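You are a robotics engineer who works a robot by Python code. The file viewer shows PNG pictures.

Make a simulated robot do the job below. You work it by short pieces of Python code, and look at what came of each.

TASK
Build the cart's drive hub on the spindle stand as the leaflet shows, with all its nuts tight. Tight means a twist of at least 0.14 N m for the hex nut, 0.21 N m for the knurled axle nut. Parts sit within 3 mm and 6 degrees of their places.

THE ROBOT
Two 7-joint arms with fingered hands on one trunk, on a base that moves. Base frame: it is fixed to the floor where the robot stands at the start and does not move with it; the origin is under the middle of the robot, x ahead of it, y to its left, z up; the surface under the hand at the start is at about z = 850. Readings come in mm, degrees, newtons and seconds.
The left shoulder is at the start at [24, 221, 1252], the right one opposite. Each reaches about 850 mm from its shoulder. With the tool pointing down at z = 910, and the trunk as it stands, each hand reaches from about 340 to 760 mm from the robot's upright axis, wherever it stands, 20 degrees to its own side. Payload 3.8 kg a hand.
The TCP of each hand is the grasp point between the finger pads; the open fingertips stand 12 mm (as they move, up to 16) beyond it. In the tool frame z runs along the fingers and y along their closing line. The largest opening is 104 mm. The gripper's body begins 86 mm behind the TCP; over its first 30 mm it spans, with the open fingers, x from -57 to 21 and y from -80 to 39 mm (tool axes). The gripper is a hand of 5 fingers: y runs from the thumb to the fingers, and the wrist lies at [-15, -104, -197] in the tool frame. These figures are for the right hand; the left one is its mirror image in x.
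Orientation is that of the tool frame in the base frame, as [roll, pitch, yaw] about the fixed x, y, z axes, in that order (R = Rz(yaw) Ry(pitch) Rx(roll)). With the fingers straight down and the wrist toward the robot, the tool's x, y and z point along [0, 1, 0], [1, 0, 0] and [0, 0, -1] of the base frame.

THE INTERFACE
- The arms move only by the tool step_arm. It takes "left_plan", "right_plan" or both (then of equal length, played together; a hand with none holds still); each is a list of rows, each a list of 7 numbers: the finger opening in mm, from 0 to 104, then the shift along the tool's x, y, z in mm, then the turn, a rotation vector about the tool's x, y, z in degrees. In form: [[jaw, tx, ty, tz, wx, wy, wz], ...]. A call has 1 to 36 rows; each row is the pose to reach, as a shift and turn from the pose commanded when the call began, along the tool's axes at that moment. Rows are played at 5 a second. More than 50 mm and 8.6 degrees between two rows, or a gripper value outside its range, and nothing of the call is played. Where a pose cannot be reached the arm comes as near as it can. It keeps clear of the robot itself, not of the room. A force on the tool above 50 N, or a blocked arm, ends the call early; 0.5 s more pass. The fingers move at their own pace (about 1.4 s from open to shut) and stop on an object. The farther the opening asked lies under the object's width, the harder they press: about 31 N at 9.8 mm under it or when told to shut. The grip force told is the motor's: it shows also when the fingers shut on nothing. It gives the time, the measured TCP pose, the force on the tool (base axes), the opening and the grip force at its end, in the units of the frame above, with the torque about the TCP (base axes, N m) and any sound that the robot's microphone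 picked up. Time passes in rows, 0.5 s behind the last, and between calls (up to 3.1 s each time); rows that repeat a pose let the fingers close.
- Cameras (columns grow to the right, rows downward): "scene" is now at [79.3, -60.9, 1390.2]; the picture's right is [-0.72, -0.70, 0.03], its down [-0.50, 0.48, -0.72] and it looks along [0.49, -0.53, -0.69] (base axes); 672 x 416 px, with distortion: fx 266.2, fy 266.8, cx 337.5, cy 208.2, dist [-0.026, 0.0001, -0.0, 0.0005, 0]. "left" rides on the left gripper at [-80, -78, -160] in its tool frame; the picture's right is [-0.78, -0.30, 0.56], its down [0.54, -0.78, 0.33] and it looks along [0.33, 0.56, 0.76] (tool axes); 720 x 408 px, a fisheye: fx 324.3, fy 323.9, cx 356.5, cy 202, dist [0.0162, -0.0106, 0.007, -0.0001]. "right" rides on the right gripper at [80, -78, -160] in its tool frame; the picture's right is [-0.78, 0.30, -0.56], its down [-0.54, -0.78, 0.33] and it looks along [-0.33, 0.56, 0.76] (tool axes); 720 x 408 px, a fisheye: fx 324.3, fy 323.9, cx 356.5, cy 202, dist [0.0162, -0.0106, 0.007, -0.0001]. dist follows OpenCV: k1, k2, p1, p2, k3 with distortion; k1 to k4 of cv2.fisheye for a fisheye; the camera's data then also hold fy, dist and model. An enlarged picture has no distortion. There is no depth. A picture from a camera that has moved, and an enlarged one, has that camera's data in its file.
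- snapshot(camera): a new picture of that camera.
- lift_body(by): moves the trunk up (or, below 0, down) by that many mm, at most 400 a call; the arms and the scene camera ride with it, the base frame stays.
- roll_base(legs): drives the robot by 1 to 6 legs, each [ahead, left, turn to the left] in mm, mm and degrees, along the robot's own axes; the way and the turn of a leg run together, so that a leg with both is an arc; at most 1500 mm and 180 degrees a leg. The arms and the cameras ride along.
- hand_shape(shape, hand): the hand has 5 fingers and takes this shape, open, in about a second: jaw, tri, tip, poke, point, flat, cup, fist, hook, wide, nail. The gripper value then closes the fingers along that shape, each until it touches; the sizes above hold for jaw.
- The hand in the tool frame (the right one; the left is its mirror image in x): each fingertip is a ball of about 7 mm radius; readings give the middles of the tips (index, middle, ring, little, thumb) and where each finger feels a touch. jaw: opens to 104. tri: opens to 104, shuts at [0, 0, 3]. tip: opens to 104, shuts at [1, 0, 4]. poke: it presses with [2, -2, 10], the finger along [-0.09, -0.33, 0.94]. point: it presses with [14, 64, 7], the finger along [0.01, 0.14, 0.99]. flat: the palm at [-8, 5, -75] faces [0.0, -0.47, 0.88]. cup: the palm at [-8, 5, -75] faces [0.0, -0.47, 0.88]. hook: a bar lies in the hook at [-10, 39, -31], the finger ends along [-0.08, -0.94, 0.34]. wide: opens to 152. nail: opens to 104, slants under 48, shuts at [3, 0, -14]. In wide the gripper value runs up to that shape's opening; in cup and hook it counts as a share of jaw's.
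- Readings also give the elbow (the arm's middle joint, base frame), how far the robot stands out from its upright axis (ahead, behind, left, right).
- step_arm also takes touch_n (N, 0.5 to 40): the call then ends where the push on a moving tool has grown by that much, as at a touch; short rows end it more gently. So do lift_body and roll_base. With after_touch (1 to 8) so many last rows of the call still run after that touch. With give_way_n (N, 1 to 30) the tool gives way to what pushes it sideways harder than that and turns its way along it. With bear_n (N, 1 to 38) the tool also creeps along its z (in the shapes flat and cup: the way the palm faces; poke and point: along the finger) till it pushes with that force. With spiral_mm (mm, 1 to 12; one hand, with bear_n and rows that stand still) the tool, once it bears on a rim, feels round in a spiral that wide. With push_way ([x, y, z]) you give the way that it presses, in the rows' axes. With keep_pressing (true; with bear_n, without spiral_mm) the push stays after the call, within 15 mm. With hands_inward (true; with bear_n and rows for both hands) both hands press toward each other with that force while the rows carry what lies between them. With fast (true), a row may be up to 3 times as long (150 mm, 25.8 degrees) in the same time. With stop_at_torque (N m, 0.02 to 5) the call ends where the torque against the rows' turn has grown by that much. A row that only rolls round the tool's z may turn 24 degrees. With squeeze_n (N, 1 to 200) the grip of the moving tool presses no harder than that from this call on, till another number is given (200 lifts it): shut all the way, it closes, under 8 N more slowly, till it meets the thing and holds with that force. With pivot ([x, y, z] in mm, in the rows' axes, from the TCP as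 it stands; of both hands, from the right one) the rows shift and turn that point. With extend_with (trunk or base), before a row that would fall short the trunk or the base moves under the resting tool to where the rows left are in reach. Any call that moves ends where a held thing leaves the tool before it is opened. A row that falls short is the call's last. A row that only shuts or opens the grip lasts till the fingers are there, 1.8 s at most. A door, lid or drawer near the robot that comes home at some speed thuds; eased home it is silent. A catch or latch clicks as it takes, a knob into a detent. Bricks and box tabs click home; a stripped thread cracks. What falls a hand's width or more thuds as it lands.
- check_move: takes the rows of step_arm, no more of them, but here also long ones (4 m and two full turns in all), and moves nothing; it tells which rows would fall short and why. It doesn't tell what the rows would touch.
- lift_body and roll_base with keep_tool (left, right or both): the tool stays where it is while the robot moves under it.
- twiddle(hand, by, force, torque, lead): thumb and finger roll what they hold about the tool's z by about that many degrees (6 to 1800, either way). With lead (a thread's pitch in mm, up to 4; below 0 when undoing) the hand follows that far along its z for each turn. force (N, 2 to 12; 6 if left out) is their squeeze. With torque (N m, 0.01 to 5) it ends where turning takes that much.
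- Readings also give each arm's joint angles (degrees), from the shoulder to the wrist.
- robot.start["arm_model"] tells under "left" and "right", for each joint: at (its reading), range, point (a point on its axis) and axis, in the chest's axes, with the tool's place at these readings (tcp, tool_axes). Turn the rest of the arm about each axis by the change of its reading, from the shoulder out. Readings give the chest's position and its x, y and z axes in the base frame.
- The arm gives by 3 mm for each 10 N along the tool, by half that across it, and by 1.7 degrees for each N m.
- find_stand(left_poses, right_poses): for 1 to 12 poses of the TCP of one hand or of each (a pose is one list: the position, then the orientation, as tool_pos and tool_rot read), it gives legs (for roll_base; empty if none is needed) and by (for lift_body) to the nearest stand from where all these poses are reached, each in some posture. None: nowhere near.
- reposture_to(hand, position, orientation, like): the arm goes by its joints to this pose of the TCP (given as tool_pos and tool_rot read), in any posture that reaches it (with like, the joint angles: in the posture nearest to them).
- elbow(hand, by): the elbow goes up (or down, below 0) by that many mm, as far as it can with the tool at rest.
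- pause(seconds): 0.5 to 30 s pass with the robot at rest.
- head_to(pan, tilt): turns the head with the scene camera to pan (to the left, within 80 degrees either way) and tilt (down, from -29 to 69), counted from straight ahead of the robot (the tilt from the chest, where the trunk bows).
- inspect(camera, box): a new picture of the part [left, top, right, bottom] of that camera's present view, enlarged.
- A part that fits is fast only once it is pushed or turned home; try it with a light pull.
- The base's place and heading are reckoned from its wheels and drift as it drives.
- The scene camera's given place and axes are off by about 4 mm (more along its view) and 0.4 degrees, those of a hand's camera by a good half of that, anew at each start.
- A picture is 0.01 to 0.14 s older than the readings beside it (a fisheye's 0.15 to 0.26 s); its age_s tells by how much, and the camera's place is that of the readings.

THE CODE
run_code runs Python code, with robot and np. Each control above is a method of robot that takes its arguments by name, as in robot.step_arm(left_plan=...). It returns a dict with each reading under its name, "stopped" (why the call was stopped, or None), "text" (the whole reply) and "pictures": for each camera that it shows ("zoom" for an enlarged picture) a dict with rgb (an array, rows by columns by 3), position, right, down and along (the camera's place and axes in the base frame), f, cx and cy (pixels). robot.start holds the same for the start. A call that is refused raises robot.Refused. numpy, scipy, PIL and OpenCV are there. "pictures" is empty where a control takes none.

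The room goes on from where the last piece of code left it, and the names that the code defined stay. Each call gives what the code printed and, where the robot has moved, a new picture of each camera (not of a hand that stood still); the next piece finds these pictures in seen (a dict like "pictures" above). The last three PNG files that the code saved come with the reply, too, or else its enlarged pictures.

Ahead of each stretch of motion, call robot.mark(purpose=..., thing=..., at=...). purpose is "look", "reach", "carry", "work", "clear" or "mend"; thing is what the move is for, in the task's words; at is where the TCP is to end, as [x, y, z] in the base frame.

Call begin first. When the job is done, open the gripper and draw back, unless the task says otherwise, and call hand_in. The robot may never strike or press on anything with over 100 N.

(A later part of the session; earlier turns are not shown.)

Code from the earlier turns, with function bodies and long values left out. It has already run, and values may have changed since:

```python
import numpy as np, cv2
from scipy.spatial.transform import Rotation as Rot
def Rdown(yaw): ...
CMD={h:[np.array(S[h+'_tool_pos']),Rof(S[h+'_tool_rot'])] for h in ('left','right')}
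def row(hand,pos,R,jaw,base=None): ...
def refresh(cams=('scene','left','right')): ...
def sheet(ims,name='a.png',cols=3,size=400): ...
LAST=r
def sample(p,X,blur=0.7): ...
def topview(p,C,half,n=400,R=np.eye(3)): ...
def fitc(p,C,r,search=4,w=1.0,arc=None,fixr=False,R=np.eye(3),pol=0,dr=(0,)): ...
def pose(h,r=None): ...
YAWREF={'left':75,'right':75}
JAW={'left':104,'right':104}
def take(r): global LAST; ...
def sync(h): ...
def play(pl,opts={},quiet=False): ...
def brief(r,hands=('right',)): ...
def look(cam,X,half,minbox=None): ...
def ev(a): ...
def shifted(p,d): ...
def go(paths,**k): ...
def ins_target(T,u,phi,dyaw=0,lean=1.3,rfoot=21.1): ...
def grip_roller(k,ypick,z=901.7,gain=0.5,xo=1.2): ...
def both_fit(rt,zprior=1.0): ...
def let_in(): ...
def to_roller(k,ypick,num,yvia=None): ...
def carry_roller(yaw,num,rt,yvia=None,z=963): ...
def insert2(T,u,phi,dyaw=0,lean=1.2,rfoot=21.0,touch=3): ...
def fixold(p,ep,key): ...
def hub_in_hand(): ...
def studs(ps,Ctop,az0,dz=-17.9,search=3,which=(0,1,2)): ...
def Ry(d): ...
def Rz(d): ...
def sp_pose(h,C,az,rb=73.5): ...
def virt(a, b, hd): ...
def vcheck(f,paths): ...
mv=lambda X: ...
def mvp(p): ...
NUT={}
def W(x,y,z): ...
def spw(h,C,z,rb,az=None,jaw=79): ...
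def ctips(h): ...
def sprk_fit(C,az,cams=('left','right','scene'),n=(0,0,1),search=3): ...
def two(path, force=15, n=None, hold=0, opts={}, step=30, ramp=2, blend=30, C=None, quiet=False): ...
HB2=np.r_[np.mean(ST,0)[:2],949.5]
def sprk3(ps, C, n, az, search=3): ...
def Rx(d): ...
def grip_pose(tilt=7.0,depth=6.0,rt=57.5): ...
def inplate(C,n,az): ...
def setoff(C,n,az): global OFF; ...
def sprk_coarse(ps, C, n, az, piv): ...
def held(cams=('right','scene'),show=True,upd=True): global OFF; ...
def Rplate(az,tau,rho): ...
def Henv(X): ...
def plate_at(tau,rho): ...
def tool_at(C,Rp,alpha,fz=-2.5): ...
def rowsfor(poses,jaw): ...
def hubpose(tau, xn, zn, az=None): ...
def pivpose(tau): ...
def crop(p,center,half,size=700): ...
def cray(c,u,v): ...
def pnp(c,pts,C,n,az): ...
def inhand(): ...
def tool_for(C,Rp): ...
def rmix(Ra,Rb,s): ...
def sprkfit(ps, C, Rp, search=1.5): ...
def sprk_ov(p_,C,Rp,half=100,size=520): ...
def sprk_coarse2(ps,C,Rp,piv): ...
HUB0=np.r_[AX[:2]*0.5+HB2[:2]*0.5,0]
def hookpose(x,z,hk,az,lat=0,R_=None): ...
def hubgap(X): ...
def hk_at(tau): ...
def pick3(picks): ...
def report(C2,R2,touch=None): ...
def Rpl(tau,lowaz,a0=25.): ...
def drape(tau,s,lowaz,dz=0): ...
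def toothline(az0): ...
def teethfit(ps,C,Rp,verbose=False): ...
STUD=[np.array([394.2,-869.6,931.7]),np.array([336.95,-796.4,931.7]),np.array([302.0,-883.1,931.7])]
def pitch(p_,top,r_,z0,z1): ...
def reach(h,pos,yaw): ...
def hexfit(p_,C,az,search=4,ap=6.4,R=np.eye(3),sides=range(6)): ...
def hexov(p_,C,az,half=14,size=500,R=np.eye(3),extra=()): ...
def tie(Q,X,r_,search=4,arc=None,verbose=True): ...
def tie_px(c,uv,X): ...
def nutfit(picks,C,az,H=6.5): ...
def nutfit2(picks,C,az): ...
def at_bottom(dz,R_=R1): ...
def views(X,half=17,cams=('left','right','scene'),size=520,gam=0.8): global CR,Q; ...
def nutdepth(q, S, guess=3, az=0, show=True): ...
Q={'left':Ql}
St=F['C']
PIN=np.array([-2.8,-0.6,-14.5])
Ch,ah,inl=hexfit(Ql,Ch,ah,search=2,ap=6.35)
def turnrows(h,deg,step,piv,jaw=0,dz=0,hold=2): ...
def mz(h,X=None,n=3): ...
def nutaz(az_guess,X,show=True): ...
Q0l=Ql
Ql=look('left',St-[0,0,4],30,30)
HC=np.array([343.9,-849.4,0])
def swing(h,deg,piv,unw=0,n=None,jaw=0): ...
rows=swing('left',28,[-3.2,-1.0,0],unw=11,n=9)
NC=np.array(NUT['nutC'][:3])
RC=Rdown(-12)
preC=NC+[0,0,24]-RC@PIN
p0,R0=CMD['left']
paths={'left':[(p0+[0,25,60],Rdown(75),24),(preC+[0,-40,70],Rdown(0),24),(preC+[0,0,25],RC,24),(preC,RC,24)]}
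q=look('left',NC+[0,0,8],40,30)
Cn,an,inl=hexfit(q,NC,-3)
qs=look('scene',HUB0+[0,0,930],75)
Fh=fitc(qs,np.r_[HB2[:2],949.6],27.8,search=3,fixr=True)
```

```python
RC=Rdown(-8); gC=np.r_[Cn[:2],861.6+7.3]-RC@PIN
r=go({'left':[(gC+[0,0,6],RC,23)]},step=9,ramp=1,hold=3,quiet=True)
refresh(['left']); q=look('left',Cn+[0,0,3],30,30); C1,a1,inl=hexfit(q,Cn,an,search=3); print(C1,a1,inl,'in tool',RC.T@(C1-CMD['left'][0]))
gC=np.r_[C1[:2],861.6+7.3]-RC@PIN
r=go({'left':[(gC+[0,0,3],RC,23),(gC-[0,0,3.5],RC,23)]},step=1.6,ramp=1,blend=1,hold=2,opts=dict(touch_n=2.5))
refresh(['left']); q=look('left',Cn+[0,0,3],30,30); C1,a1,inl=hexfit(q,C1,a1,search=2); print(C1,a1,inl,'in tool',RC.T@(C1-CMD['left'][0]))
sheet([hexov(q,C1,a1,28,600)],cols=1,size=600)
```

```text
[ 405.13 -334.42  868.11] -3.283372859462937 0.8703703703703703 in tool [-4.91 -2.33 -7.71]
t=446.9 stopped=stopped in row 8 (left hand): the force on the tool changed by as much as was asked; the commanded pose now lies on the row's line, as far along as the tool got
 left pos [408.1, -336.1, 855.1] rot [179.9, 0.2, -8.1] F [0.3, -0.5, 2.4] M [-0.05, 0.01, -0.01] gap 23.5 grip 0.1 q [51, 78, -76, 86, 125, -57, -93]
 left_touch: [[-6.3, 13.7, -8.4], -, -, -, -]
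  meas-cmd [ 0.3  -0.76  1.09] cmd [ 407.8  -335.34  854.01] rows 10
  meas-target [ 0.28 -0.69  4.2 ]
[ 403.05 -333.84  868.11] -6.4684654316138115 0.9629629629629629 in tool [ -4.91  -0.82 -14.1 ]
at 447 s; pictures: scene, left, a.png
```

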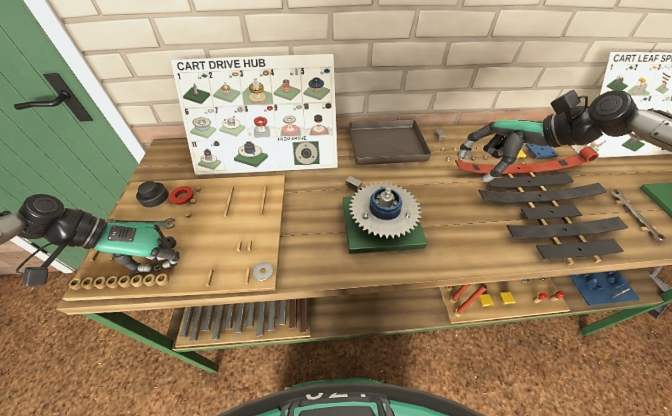

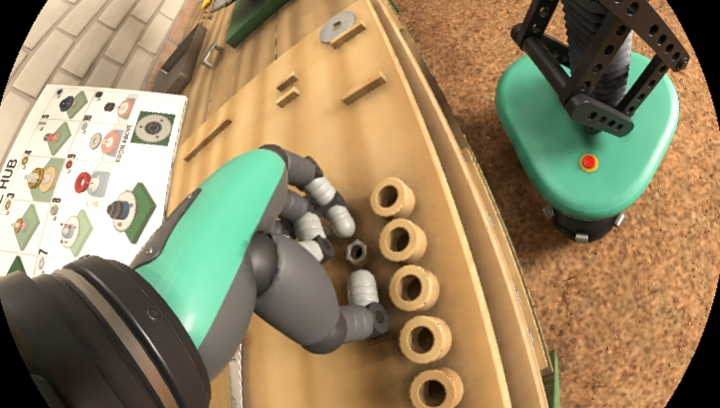

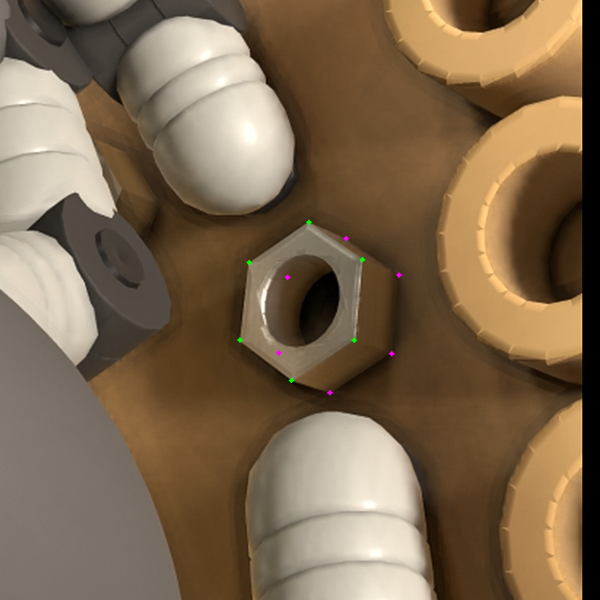

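```python
p0,R0=CMD['left']; p1=p0+R0@[-2.3,-0.3,0]
r=play({'left_plan':[[22,-2.3,-0.3,0,0,0,0],[22,-2.3,-0.3,0,0,0,0],[0,-2.3,-0.3,0,0,0,0],[0,-2.3,-0.3,0,0,0,0]]},opts=dict(squeeze_n=6))
print(np.array(LAST['left_fingertips'])[[0,4]])
robot.mark(purpose='carry',thing='second hex nut',at=[float(v) for v in STUD[0]])
if LAST['left_finger_gap']>5:
    r=go({'left':[(p1+[0,0,20],R0,0)]},step=7,ramp=1,hold=2)
    print(np.array(LAST['left_fingertips'])[[0,4]])
    X=CMD['left'][0]+R0@[-2.8,-1,-13]; views(X,20,('left','scene'),600)
```

```text
t=448.6 stopped=None
 left pos [405.6, -335.0, 855.6] rot [179.9, 0.2, -8.1] F [0.5, -0.1, 3.8] M [-0.04, -0.03, 0.02] gap 9.4 grip 6.4 q [51, 78, -76, 87, 126, -57, -93]
 left_mean force: [0.18, -0.53, 2.38] | left_touch: [[-3.5, 7.9, -10.6], -, -, -, [-1.6, -7.6, -11.7]] | right_mean force: [0.01, 0.33, -0.17]
  meas-cmd [ 0.04 -0.28  1.59] cmd [ 405.56 -334.72  854.01] rows 4
[[ -4.   11.1 -13.4]
 [ -2.4 -13.8 -16.6]]
t=449.9 stopped=None
 left pos [404.5, -334.3, 873.9] rot [179.9, 0.2, -8.2] F [0.5, 0.7, -0.8] M [0.0, 0.02, 0.0] gap 8.2 grip 6.5 q [52, 80, -75, 90, 125, -58, -91]
 left_mean force: [0.08, -0.28, 0.32] | left_touch: [[-0.9, 4.9, -9.8], -, -, -, [-1.3, -7.4, -10.9]] | right_mean force: [-0.04, -0.2, -0.43]
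  meas-cmd [-1.06  0.42 -0.11] cmd [ 405.56 -334.72  874.01] rows 6
  meas-target [-1.06  0.42 -0.11]
[[ -4.    9.9 -12.4]
 [ -3.  -14.  -15. ]]
at 450 s; pictures: scene, left, a.png
```

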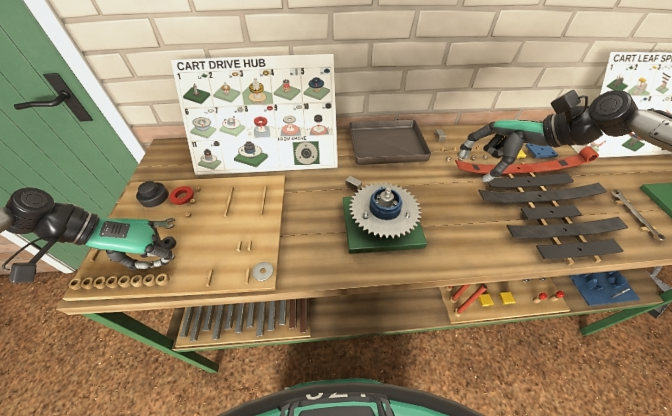

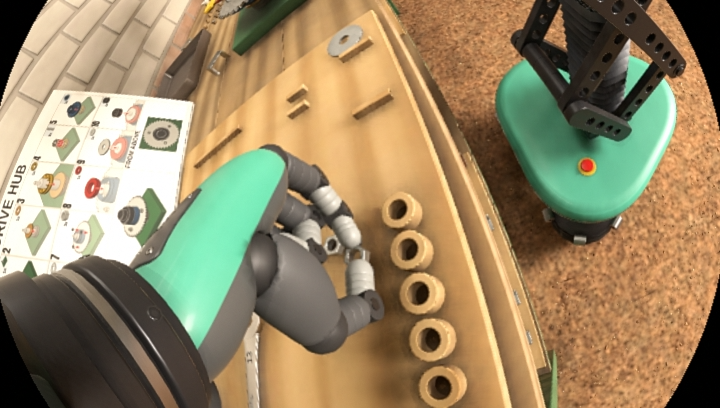

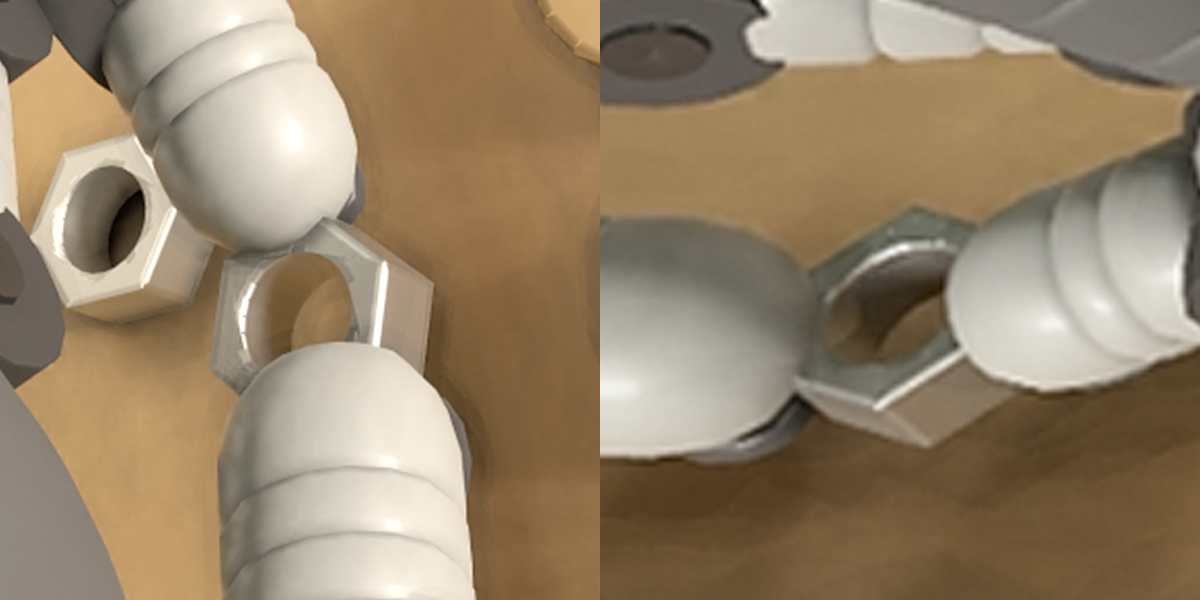

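```python
def findstuds(q,C,az,search=1.2):
    # coarse search over the hub's azimuth for the three stud tops
    a=np.linspace(0,2*np.pi,40,endpoint=False); U=np.stack([np.cos(a),np.sin(a),0*a],1); best=[]
    for da in np.arange(-8,8,0.25):
        for dx in (-1,-0.5,0,0.5,1):
            for dy in (-1,-0.5,0,0.5,1):
                P=np.array([np.r_[C[0]+dx,C[1]+dy,931.7]+54*ev(az+da+120*k) for k in range(3)])
                I=np.nan_to_num(sample(q,(P[:,None,None]+np.array([0.9,1.8,2.55,3.4])[None,:,None,None]*U[None,None]).reshape(12,40,3),1.0)).sum(2).reshape(3,4,40)
                best.append((np.sum(np.minimum(np.abs(I[:,3]-I[:,2]),40).mean(1)-1.5*I[:,:3].reshape(3,-1).std(1)),da,dx,dy))
    _,da,dx,dy=max(best); return [np.r_[C[0]+dx,C[1]+dy,931.7]+54*ev(az+da+120*k) for k in range(3)],az+da
qs=look('scene',HUB0+[0,0,930],75); Fh=fitc(qs,np.r_[HB2[:2],949.6],27.8,search=3,fixr=True)
STUD,haz=findstuds(qs,Fh['C'],-18); print(Fh['C'],haz,np.round(STUD,1))
NT=np.array([-3.0,-1.3,-13.3]); RS=Rdown(-15)
p0=CMD['left'][0]; pS=STUD[0]+[0,0,6.5+11]-RS@NT
paths={'left':[(p0+[3,-15,50],R0,0),(pS+[28,75,40],RS,0),(pS+[0,0,25],RS,0),(pS,RS,0)]}
robot.mark(purpose='carry',thing='second hex nut',at=[float(v) for v in pS])
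r=go(paths,step=38,blend=25,ramp=2.5,hold=4)
views(STUD[0]+[0,0,9],18,size=520)
```

```text
[ 342.2  -848.05  949.6 ] -20.75 [[ 392.7 -867.2  931.7]
 [ 333.5 -794.7  931.7]
 [ 300.4 -882.2  931.7]]
t=454.8 stopped=None
 left pos [395.4, -869.9, 936.1] rot [-179.9, 0.0, -14.7] F [-0.2, -1.1, -0.3] M [0.01, 0.01, 0.0] gap 7.4 grip 5.8 q [75, -3, -81, 42, 100, -58, -52]
 left_mean force: [-0.15, -0.16, -0.01] | left_touch: [[-0.7, 4.6, -8.8], -, -, -, [-1.8, -9.6, -10.5]] | right_mean force: [0.04, -0.16, -0.05]
  meas-cmd [ 0.14 -0.69  0.2 ] cmd [ 395.26 -869.21  935.9 ] rows 23
  meas-target [ 0.14 -0.69  0.2 ]
at 455 s; pictures: scene, left, a.png
```

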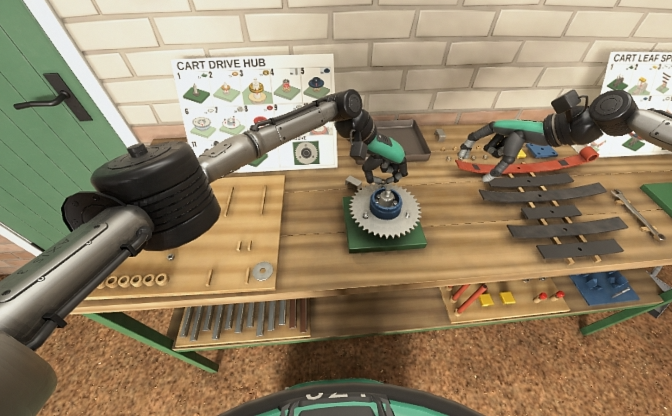

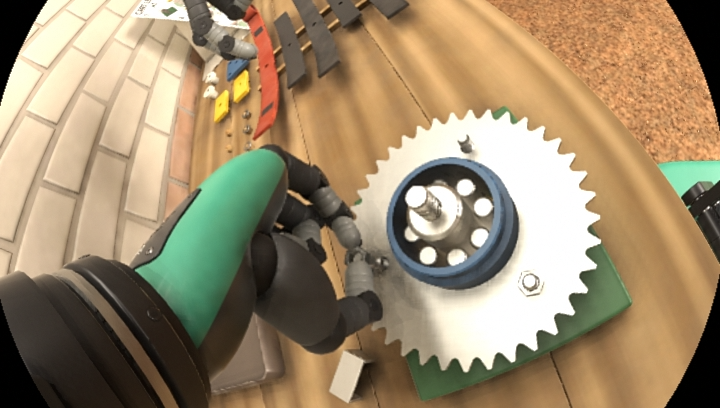

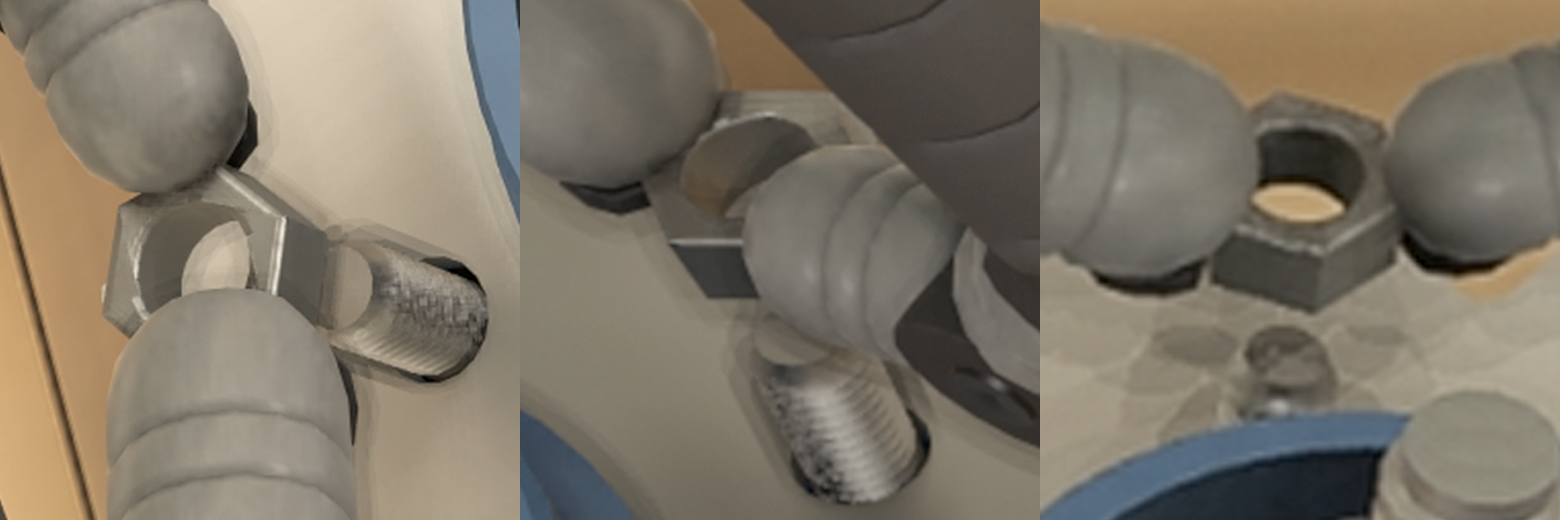

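```python
def nut_vs_stud(S,stud_px,pk,az):
    Q0=dict(Q)
    for c,uv in stud_px: e=tie_px(c,uv,S); Q[c]=shifted(Q[c],e); print(c,'shift',e,end=' | ')
    c_,R_,sz,e=nutfit2(pk,S+[0,0,17],az); print('\ntop',c_-S,'axis',R_[:,2].round(3).tolist(),'bottom',c_-6.5*R_[:,2]-S,sz,round(e,2))
    t=CMD['left'][1].T@(c_-(Q['left']['position']-Q0['left']['position'])-CMD['left'][0]); print('in tool',t)
    sheet([hexov(Q[c],c_,0,17,520,R_,[(S,2.97)]) for c in Q],size=520)
    return c_-6.5*R_[:,2]-S,R_[:,2],t
pk=[('left',(222,168),4,0),('left',(282,217),3,0),('left',(272,295),2,0),('left',(121,204),5,0),('left',(104,315),0,0),('left',(327,230),3,1),
    ('scene',(283,255),3,0),('scene',(273,311),3,1),('scene',(354,207),4,0),('scene',(355,255),4,1),('scene',(345,125),5,0),('scene',(242,90),0,0),('scene',(180,243),2,0),('scene',(172,283),2,1),
    ('right',(150,240),3,0),('right',(186,297),3,1),('right',(123,178),2,0),('right',(200,90),1,0),('right',(312,92),0,0)]
rel,axn,NT=nut_vs_stud(STUD[0],(('left',(336,287)),('right',(278,337)),('scene',(245,355))),pk,-15)
```

```text
left shift [ 0.27 -0.41  0.32] | right shift [ 0.51 -1.22 -0.48] | scene shift [0.26 0.08 0.16] | 
top [ 2.02 -0.23 16.06] axis [-0.059, 0.093, 0.994] bottom [ 2.41 -0.84  9.6 ] [7.4  5.89] 1.4
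in tool [ -1.36  -1.92 -11.54]
at 455 s; pictures: a.png
```

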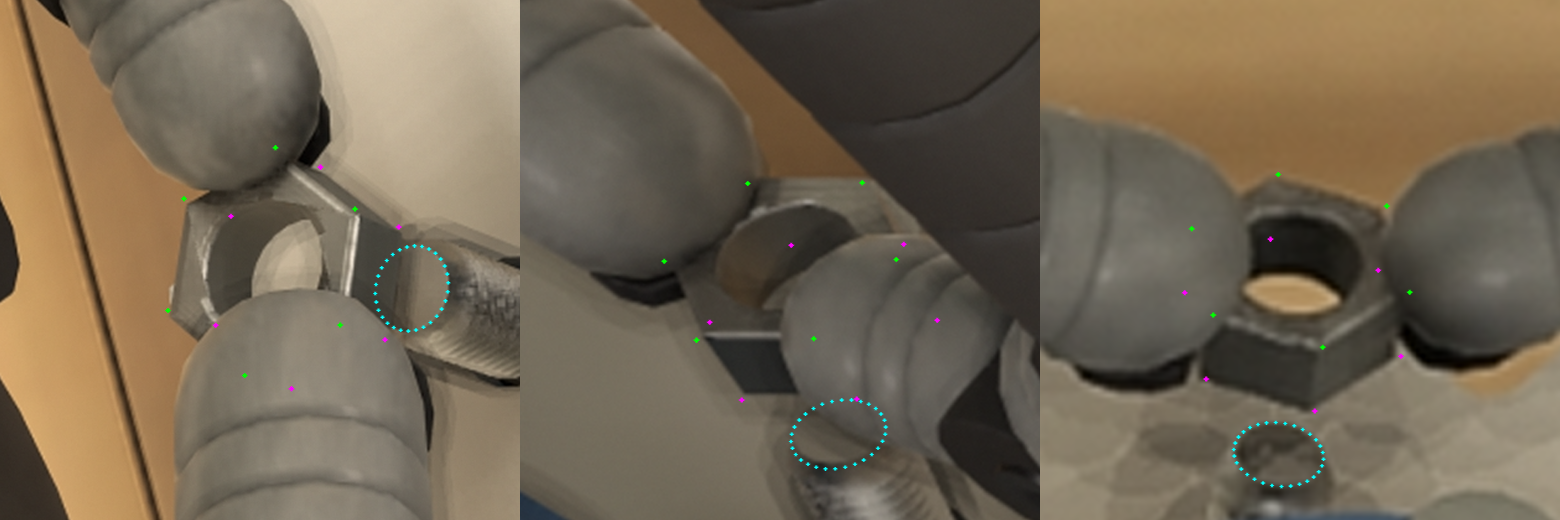

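```python
pk2=[p_ for p_ in pk if p_[:2] not in (('left',(222,168)),('left',(272,295)),('right',(123,178)),('right',(200,90)))]
c_,R_,sz,e=nutfit2(pk2,STUD[0]+[0,0,17],-15); print('top',c_-STUD[0],'axis',R_[:,2].round(3).tolist(),'bottom',c_-6.5*R_[:,2]-STUD[0],sz,round(e,2))
c1,R1_,e=nutfit(pk2,STUD[0]+[0,0,17],-15); print('top',c1-STUD[0],'axis',R1_[:,2].round(3).tolist(),'bottom',c1-6.5*R1_[:,2]-STUD[0],round(e,2))
sheet([hexov(Q[c],c_,0,17,520,R_,[(STUD[0],2.97)]) for c in Q],size=520)
```

```text
top [ 2.21 -0.11 15.96] axis [-0.041, 0.102, 0.994] bottom [ 2.48 -0.78  9.5 ] [7.44 5.91] 1.08
top [ 2.48 -0.2  15.53] axis [-0.046, 0.091, 0.995] bottom [ 2.78 -0.79  9.06] 1.25
at 455 s; pictures: a.png
```

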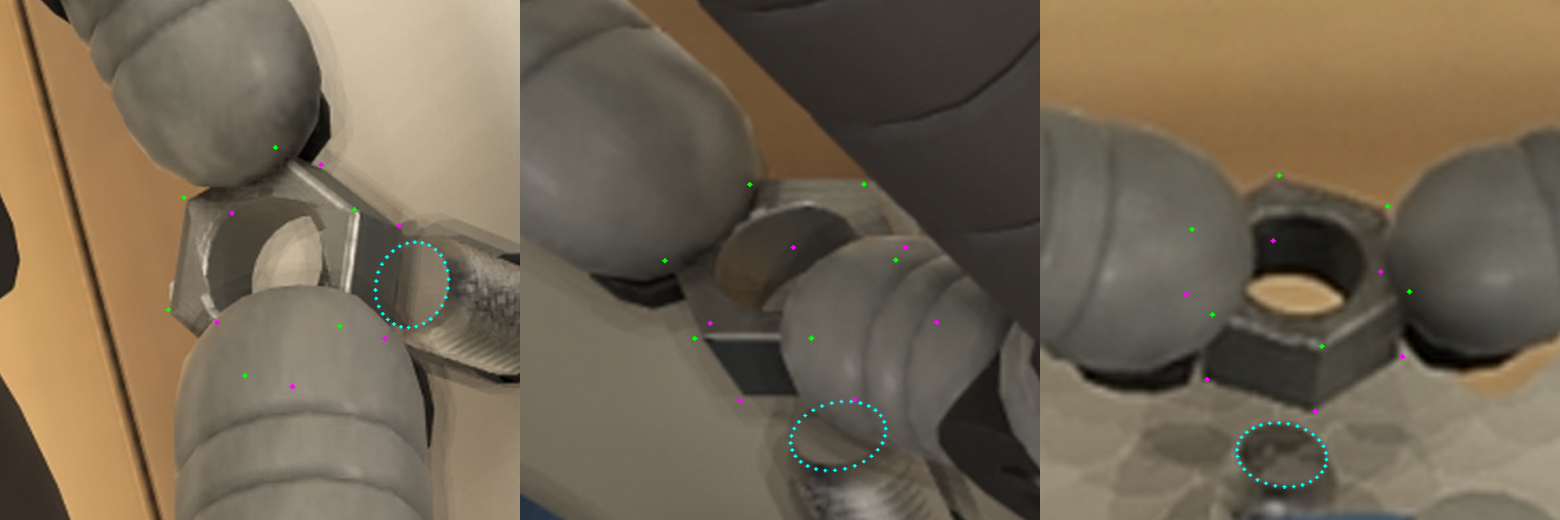

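```python
NT=np.array([-1.4,-1.9,-11.6]); p0,R0=CMD['left']
nb0=p0+R0@(NT+[0,0,6.3]); rel=np.array([2.45,-0.8,9.5])
R1=Rot.from_rotvec(np.cross([-0.025,0.06,1],[0,0,1.])).as_matrix()@R0
def at_bottom(dz,R_=None):
    R_=R1 if R_ is None else R_
    return nb0-rel+[0,0,dz]-R_@(NT+[0,0,6.3])
robot.mark(purpose='carry',thing='second hex nut onto its stud',at=[float(v) for v in at_bottom(-9)])
r=go({'left':[(at_bottom(2),R1,0)]},step=3,astep=2,ramp=1,hold=3)
views(STUD[0]+[0,0,4],15,size=520)
```

```text
t=456.3 stopped=None
 left pos [392.7, -868.0, 929.4] rot [-176.9, 2.3, -14.8] F [-0.1, 0.0, -0.2] M [-0.04, 0.0, -0.03] gap 7.4 grip 6.4 q [76, -7, -82, 35, 100, -61, -52]
 left_mean force: [0.31, -0.04, 0.08] | left_touch: [[-0.5, 4.8, -8.7], -, -, -, [-0.7, -9.1, -11.0]] | right_mean force: [-0.1, 0.09, -0.03]
  meas-cmd [0.02 0.09 1.14] cmd [ 392.68 -868.09  928.26] rows 7
  meas-target [0.02 0.09 1.14]
at 456 s; pictures: scene, left, a.png
```

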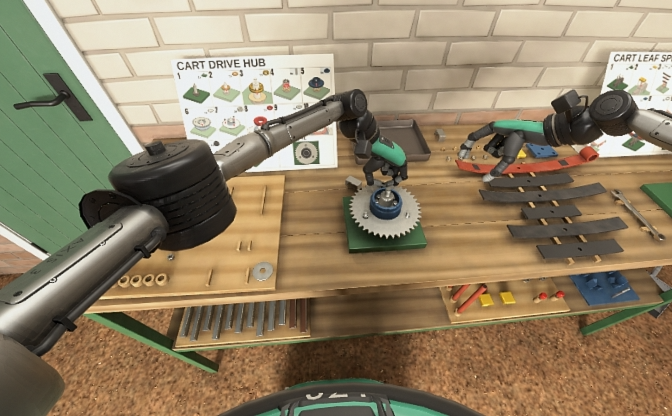

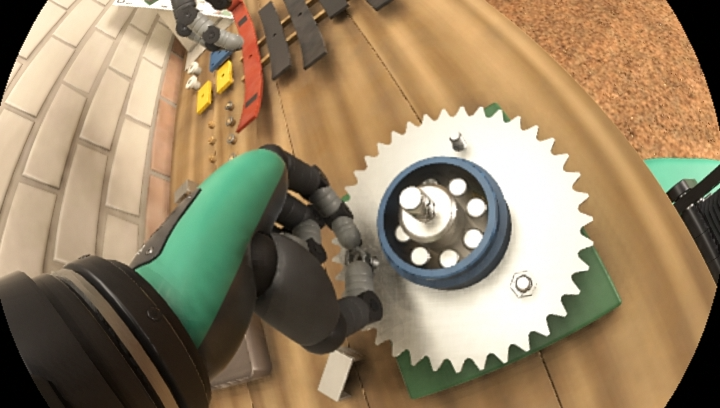

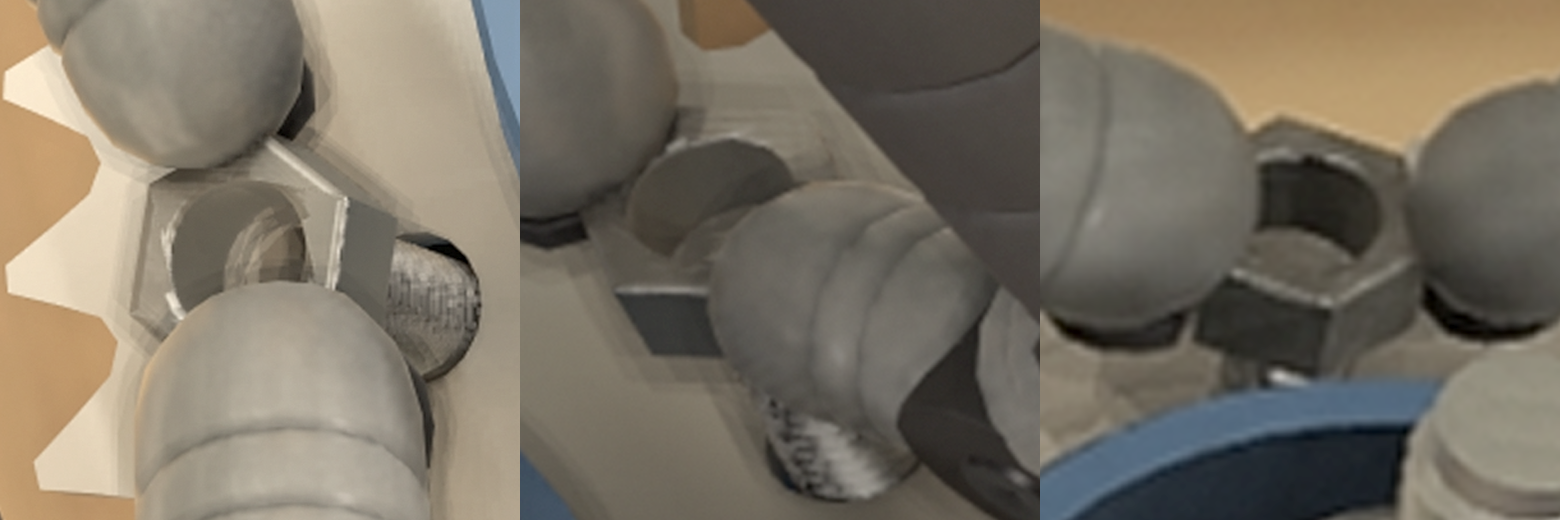

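```python
r=go({'left':[(at_bottom(-13),R1,0)]},step=1.6,ramp=1,hold=2,opts=dict(touch_n=2))
print('bottom at',(CMD['left'][0]+CMD['left'][1]@(NT+[0,0,6.3]))-(nb0-rel)); print(np.array(LAST['left_fingertips'])[[0,4]])
views(STUD[0]-[0,0,3],18,size=520)
```

```text
t=458.8 stopped=stopped in row 10 (left hand): the force on the tool changed by as much as was asked; the commanded pose now lies on the row's line, as far along as the tool got
 left pos [393.7, -868.6, 918.9] rot [-176.9, 2.2, -14.8] F [-0.6, -0.4, 0.5] M [0.03, -0.02, 0.01] gap 7.0 grip 5.9 q [75, -8, -81, 33, 100, -61, -54]
 left_touch: [[0.2, 4.9, -7.3], -, -, -, [-0.7, -9.1, -7.8]]
  meas-cmd [ 0.9  -0.47  0.41] cmd [ 392.8  -868.13  918.49] rows 13
  meas-target [ 1.02 -0.51  5.64]
bottom at [ 0.13 -0.04 -7.77]
[[ -4.    9.9 -12.4]
 [ -3.2 -13.8 -14.8]]
at 459 s; pictures: scene, left, a.png
```

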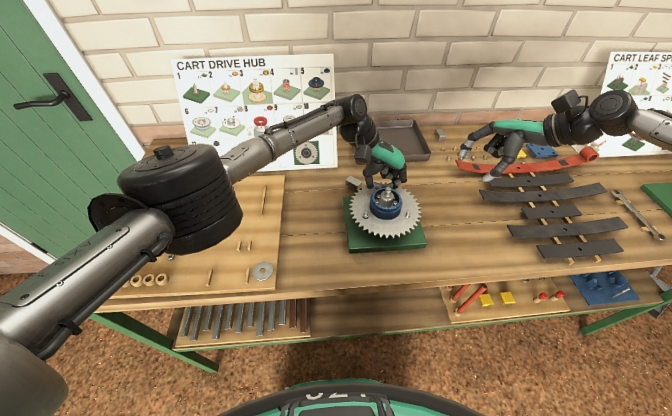

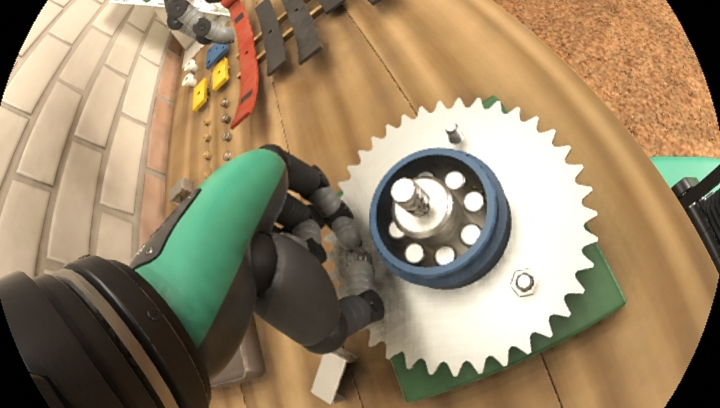

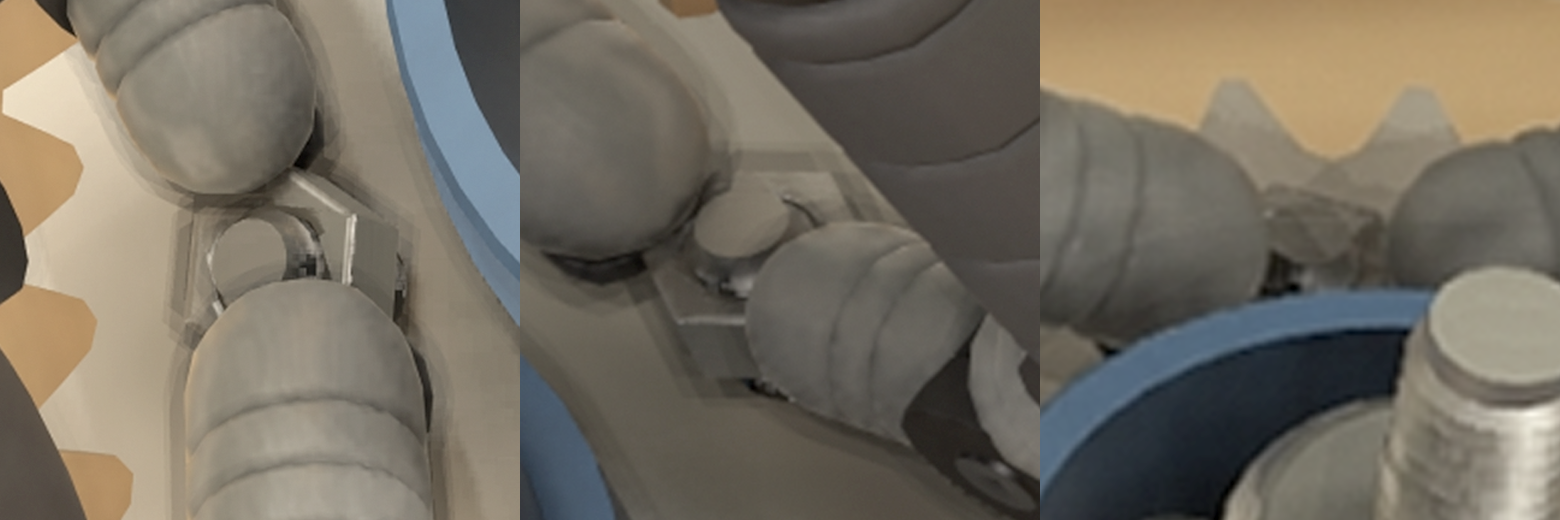

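```python
p0,R0=CMD['left']; nutw=p0+R0@np.array([-1.0,-2.1,-11.5]); RS=Rdown(-15)
pT=np.r_[nutw[:2],912.9+14.5]-RS@PIN; print(pT)
robot.mark(purpose='work',thing='second hex nut, screwed down',at=[float(v) for v in pT])
rows=[row('left',p0,R0,18),row('left',(p0+pT)/2,rmix(R0,RS,0.5),18),row('left',pT,RS,18),row('left',pT,RS,18),row('left',pT,RS,0),row('left',pT-[0,0,0.9],RS,0)]
r=play({'left_plan':rows},opts=dict(squeeze_n=6)); print(np.array(LAST['left_fingertips'])[[0,4]])
r=robot.twiddle(hand='left',by=720,force=6,lead=0.05); take(r); brief(r,['left']); sync('left')
refresh(); Q2=look('left',STUD[0]-[0,0,3],22,30)
try:
    d2,a2,Ch2,im2=nutdepth(Q2,STUD[0],5); print('stud above nut %.2f az %.1f'%(d2,a2),Ch2)
except Exception as e: print(e); im2=crop(Q2,STUD[0]-[0,0,6],16,520)[0]
sheet([im2,crop(look('right',STUD[0]-[0,0,6],30,30),STUD[0]-[0,0,6],20,520)[0]],size=520,cols=2)
```

```text
[ 395.22 -867.84  912.9 ]
t=462.0 stopped=None
 left pos [394.8, -869.2, 913.2] rot [179.9, -0.2, -14.8] F [0.2, -0.4, 0.8] M [0.01, 0.03, 0.01] gap 7.9 grip 6.0 q [73, -4, -81, 40, 99, -56, -54]
 left_touch: [[-4.3, 6.6, -12.9], -, -, -, [-1.4, -7.9, -14.9]]
  meas-cmd [-0.42 -1.36  1.2 ] cmd [ 395.22 -867.84  912.  ] rows 6
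[[ -4.    9.9 -12.4]
 [ -2.5 -13.  -15.1]]
t=503.8 stopped=None
 left pos [395.1, -869.1, 912.8] rot [179.9, -0.2, -14.8] F [0.5, 0.0, 0.4] M [0.02, -0.03, -0.01] gap 16.5 grip 0.0 q [73, -4, -81, 39, 99, -57, -54]
 fingers rolled: 718.0 | strokes: 21
stud above nut 5.64 az -27.1 [ 392.1  -865.14  926.7 ]
at 504 s; pictures: scene, left, a.png
```

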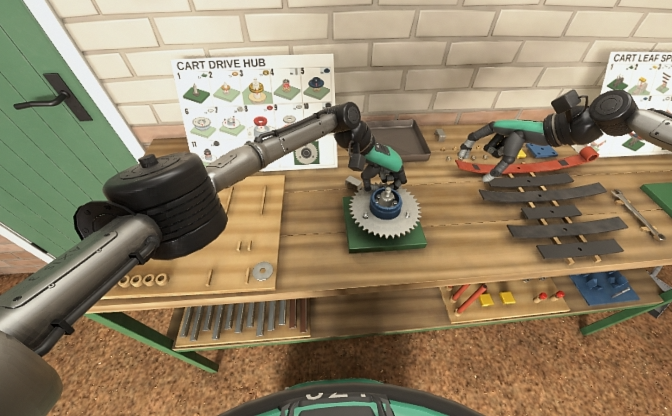

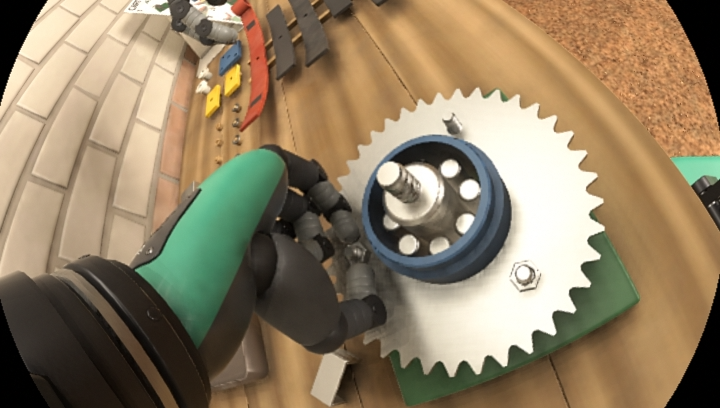

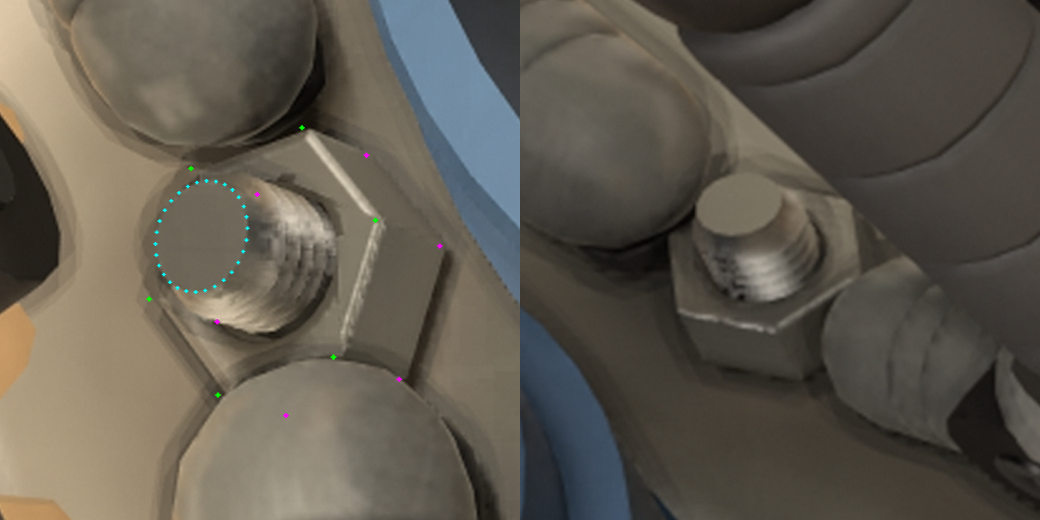

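```python
r=robot.twiddle(hand='left',by=600,force=6,lead=0.05); take(r); brief(r,['left']); sync('left')
refresh(); Q2=look('left',STUD[0]-[0,0,3],22,30)
try:
    d2,a2,Ch2,im2=nutdepth(Q2,STUD[0],7.5); print('stud above nut %.2f az %.1f'%(d2,a2),Ch2)
except Exception as e: print(e); im2=crop(Q2,STUD[0]-[0,0,6],16,520)[0]
sheet([im2,crop(look('right',STUD[0]-[0,0,6],30,30),STUD[0]-[0,0,6],20,520)[0]],size=520,cols=2)
```

```text
t=540.0 stopped=it turns too hard, or the strokes slip, at about 0.05 N m
 left pos [395.6, -868.3, 915.1] rot [179.9, -0.2, -14.8] F [0.0, 0.8, 0.2] M [-0.03, 0.01, 0.03] gap 16.0 grip 0.1 q [73, -4, -81, 40, 99, -57, -54]
 left_mean force: [0.56, -0.82, 0.55] | right_mean force: [-0.07, -0.01, 0.03] | fingers rolled: 579.0 | strokes: 17 | stopped: it turns too hard, or the strokes slip, at about 0.05 N m
stud above nut 7.42 az 6.2 [ 393.07 -866.01  924.2 ]
at 540 s; pictures: scene, left, a.png
```

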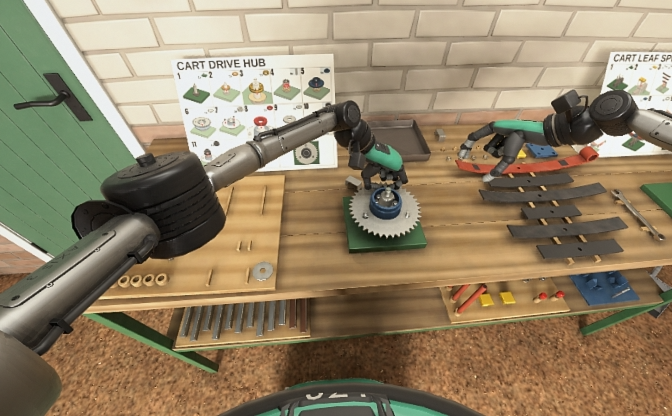

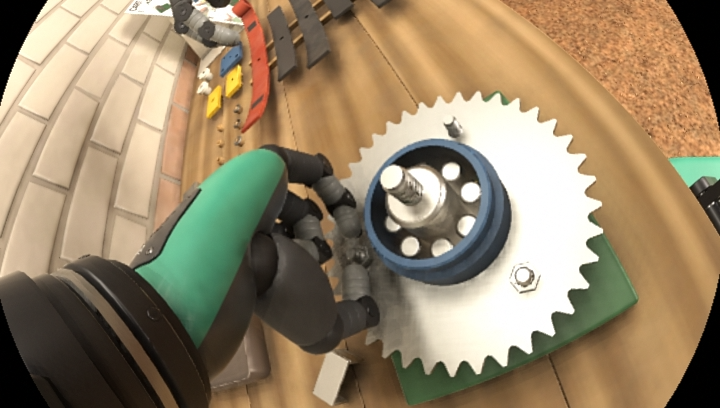

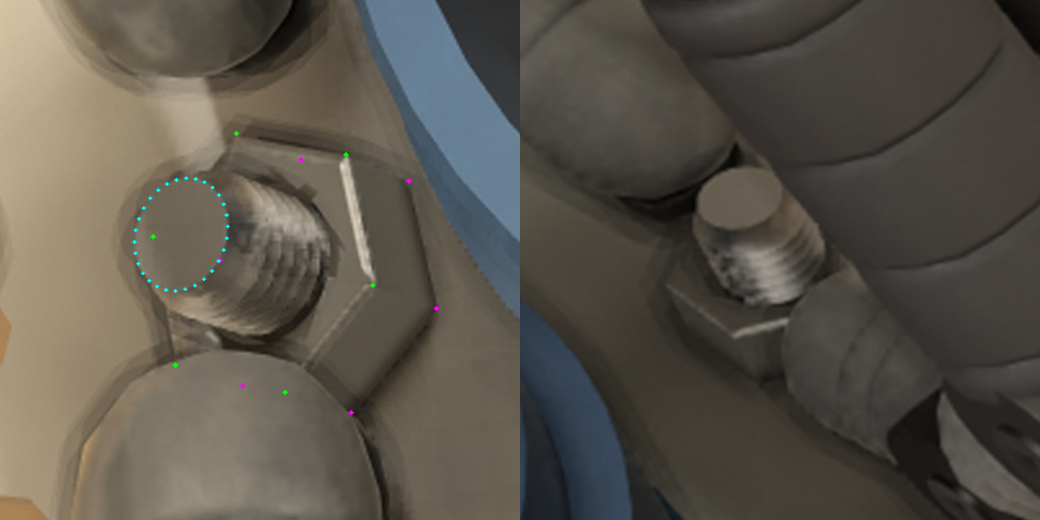

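```python
Rt=Rdown(4); p0,R0=CMD['left']; JAW['left']=16; YAWREF['left']=-15
Ch=np.r_[Ch2[:2],923.6]; pT=np.r_[Ch[:2],924.0]-Rt@PIN
robot.mark(purpose='work',thing='second hex nut, tightened',at=[float(v) for v in pT])
r=go({'left':[(p0+[0,0,1],rmix(R0,Rt,0.15),21),(pT+[0,0,4.5],Rt,21)]},step=3,astep=6,ramp=1,blend=1,hold=2,quiet=True)
r=go({'left':[(pT-[0,0,1.5],Rt,20)]},step=1.2,ramp=1,hold=2,opts=dict(touch_n=1.5))
refresh(); Ql=look('left',Ch+[0,0,4],30,30); Ch,ah,inl=hexfit(Ql,Ch,a2,search=3,ap=6.35); p0,R0=CMD['left']; t=R0.T@(Ch-p0); print(Ch,ah,inl,'in tool',t)
print(np.array(LAST['left_fingertips'])[[0,4]])
sheet([hexov(Ql,Ch,ah,24,600)],cols=1,size=600)
```

```text
t=543.0 stopped=stopped in row 5 (left hand): the force on the tool changed by as much as was asked; the commanded pose now lies on the row's line, as far along as the tool got
 left pos [395.2, -868.0, 911.3] rot [-179.9, 0.1, 3.9] F [0.6, 0.1, 1.5] M [-0.03, 0.02, 0.06] gap 20.1 grip 0.0 q [74, 3, -87, 56, 86, -46, -20]
  meas-cmd [-0.44 -1.37 -0.12] cmd [ 395.64 -866.63  911.42] rows 8
  meas-target [-0.71 -1.59  3.3 ]
[ 392.49 -866.94  923.6 ] 8.96539815690114 0.8518518518518519 in tool [ -3.17   0.1  -12.18]
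[[ -2.9  17.4 -13.7]
 [ -2.  -17.7 -15.5]]
at 545 s; pictures: scene, left, a.png
```

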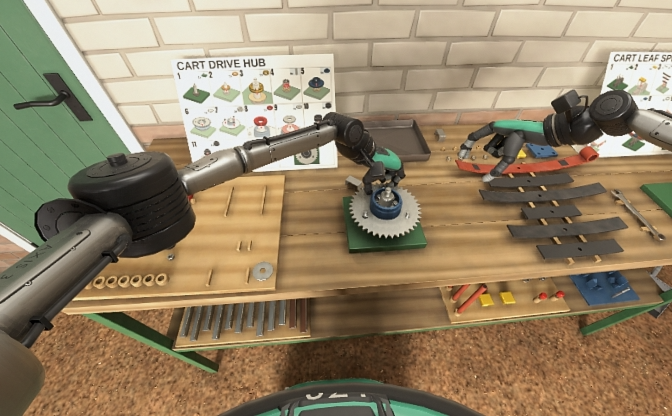

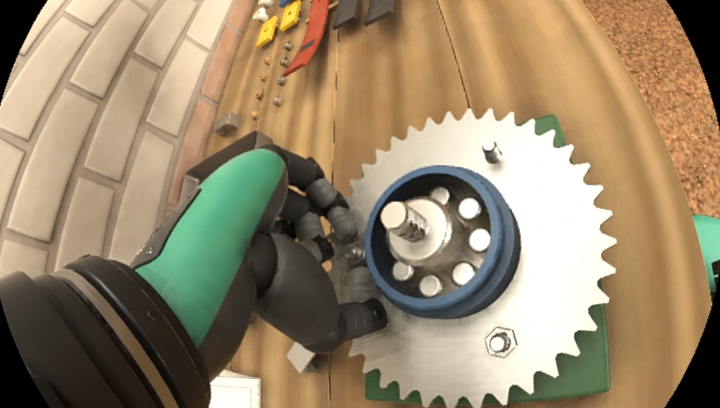

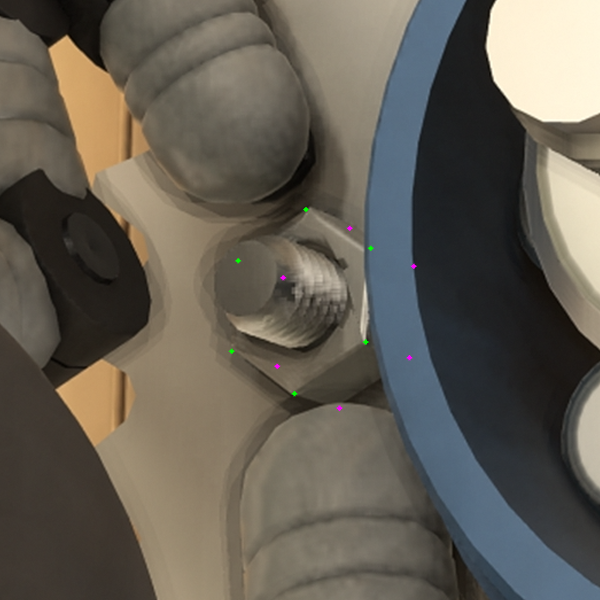

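```python
r=play({'left_plan':[[20,-0.9,0.5,0.3,0,0,0],[0,-0.9,0.5,0.3,0,0,0],[0,-0.9,0.5,0.3,0,0,0]]},opts=dict(squeeze_n=200))
print(np.array(LAST['left_fingertips'])[[0,4]])
if 3<LAST['left_finger_gap']<10:
    r=play({'left_plan':turnrows('left',46,2.3,[-3.1,-1.1,0],hold=0)},opts=dict(stop_at_torque=0.21))
    print(np.array(LAST['left_fingertips'])[[0,4]]); print('twist',mz('left',Ch,3))
refresh(); Ql=look('left',Ch+[0,0,4],30,30)
sheet([crop(Ql,Ch,30,520)[0],crop(look('right',Ch,30,30),Ch,25,520)[0]],cols=2,size=520)
```

```text
t=549.8 stopped=None
 left pos [395.3, -867.4, 911.0] rot [-179.8, 0.1, 4.0] F [2.9, -0.1, 1.3] M [-0.05, 0.02, 0.04] gap 10.5 grip 31.0 q [74, 3, -87, 56, 86, -46, -20]
 left_mean force: [0.43, -0.28, 0.45] | left_touch: [[-0.9, 7.7, -8.1], -, -, -, [-1.2, -4.7, -9.1]] | right_mean force: [0.14, 0.02, -0.07]
  meas-cmd [ 0.52 -0.21 -0.12] cmd [ 394.78 -867.19  911.12] rows 3
[[ -5.6  13.5 -14.7]
 [ -1.8  -9.8 -16.5]]
at 550 s; pictures: scene, left, a.png
```

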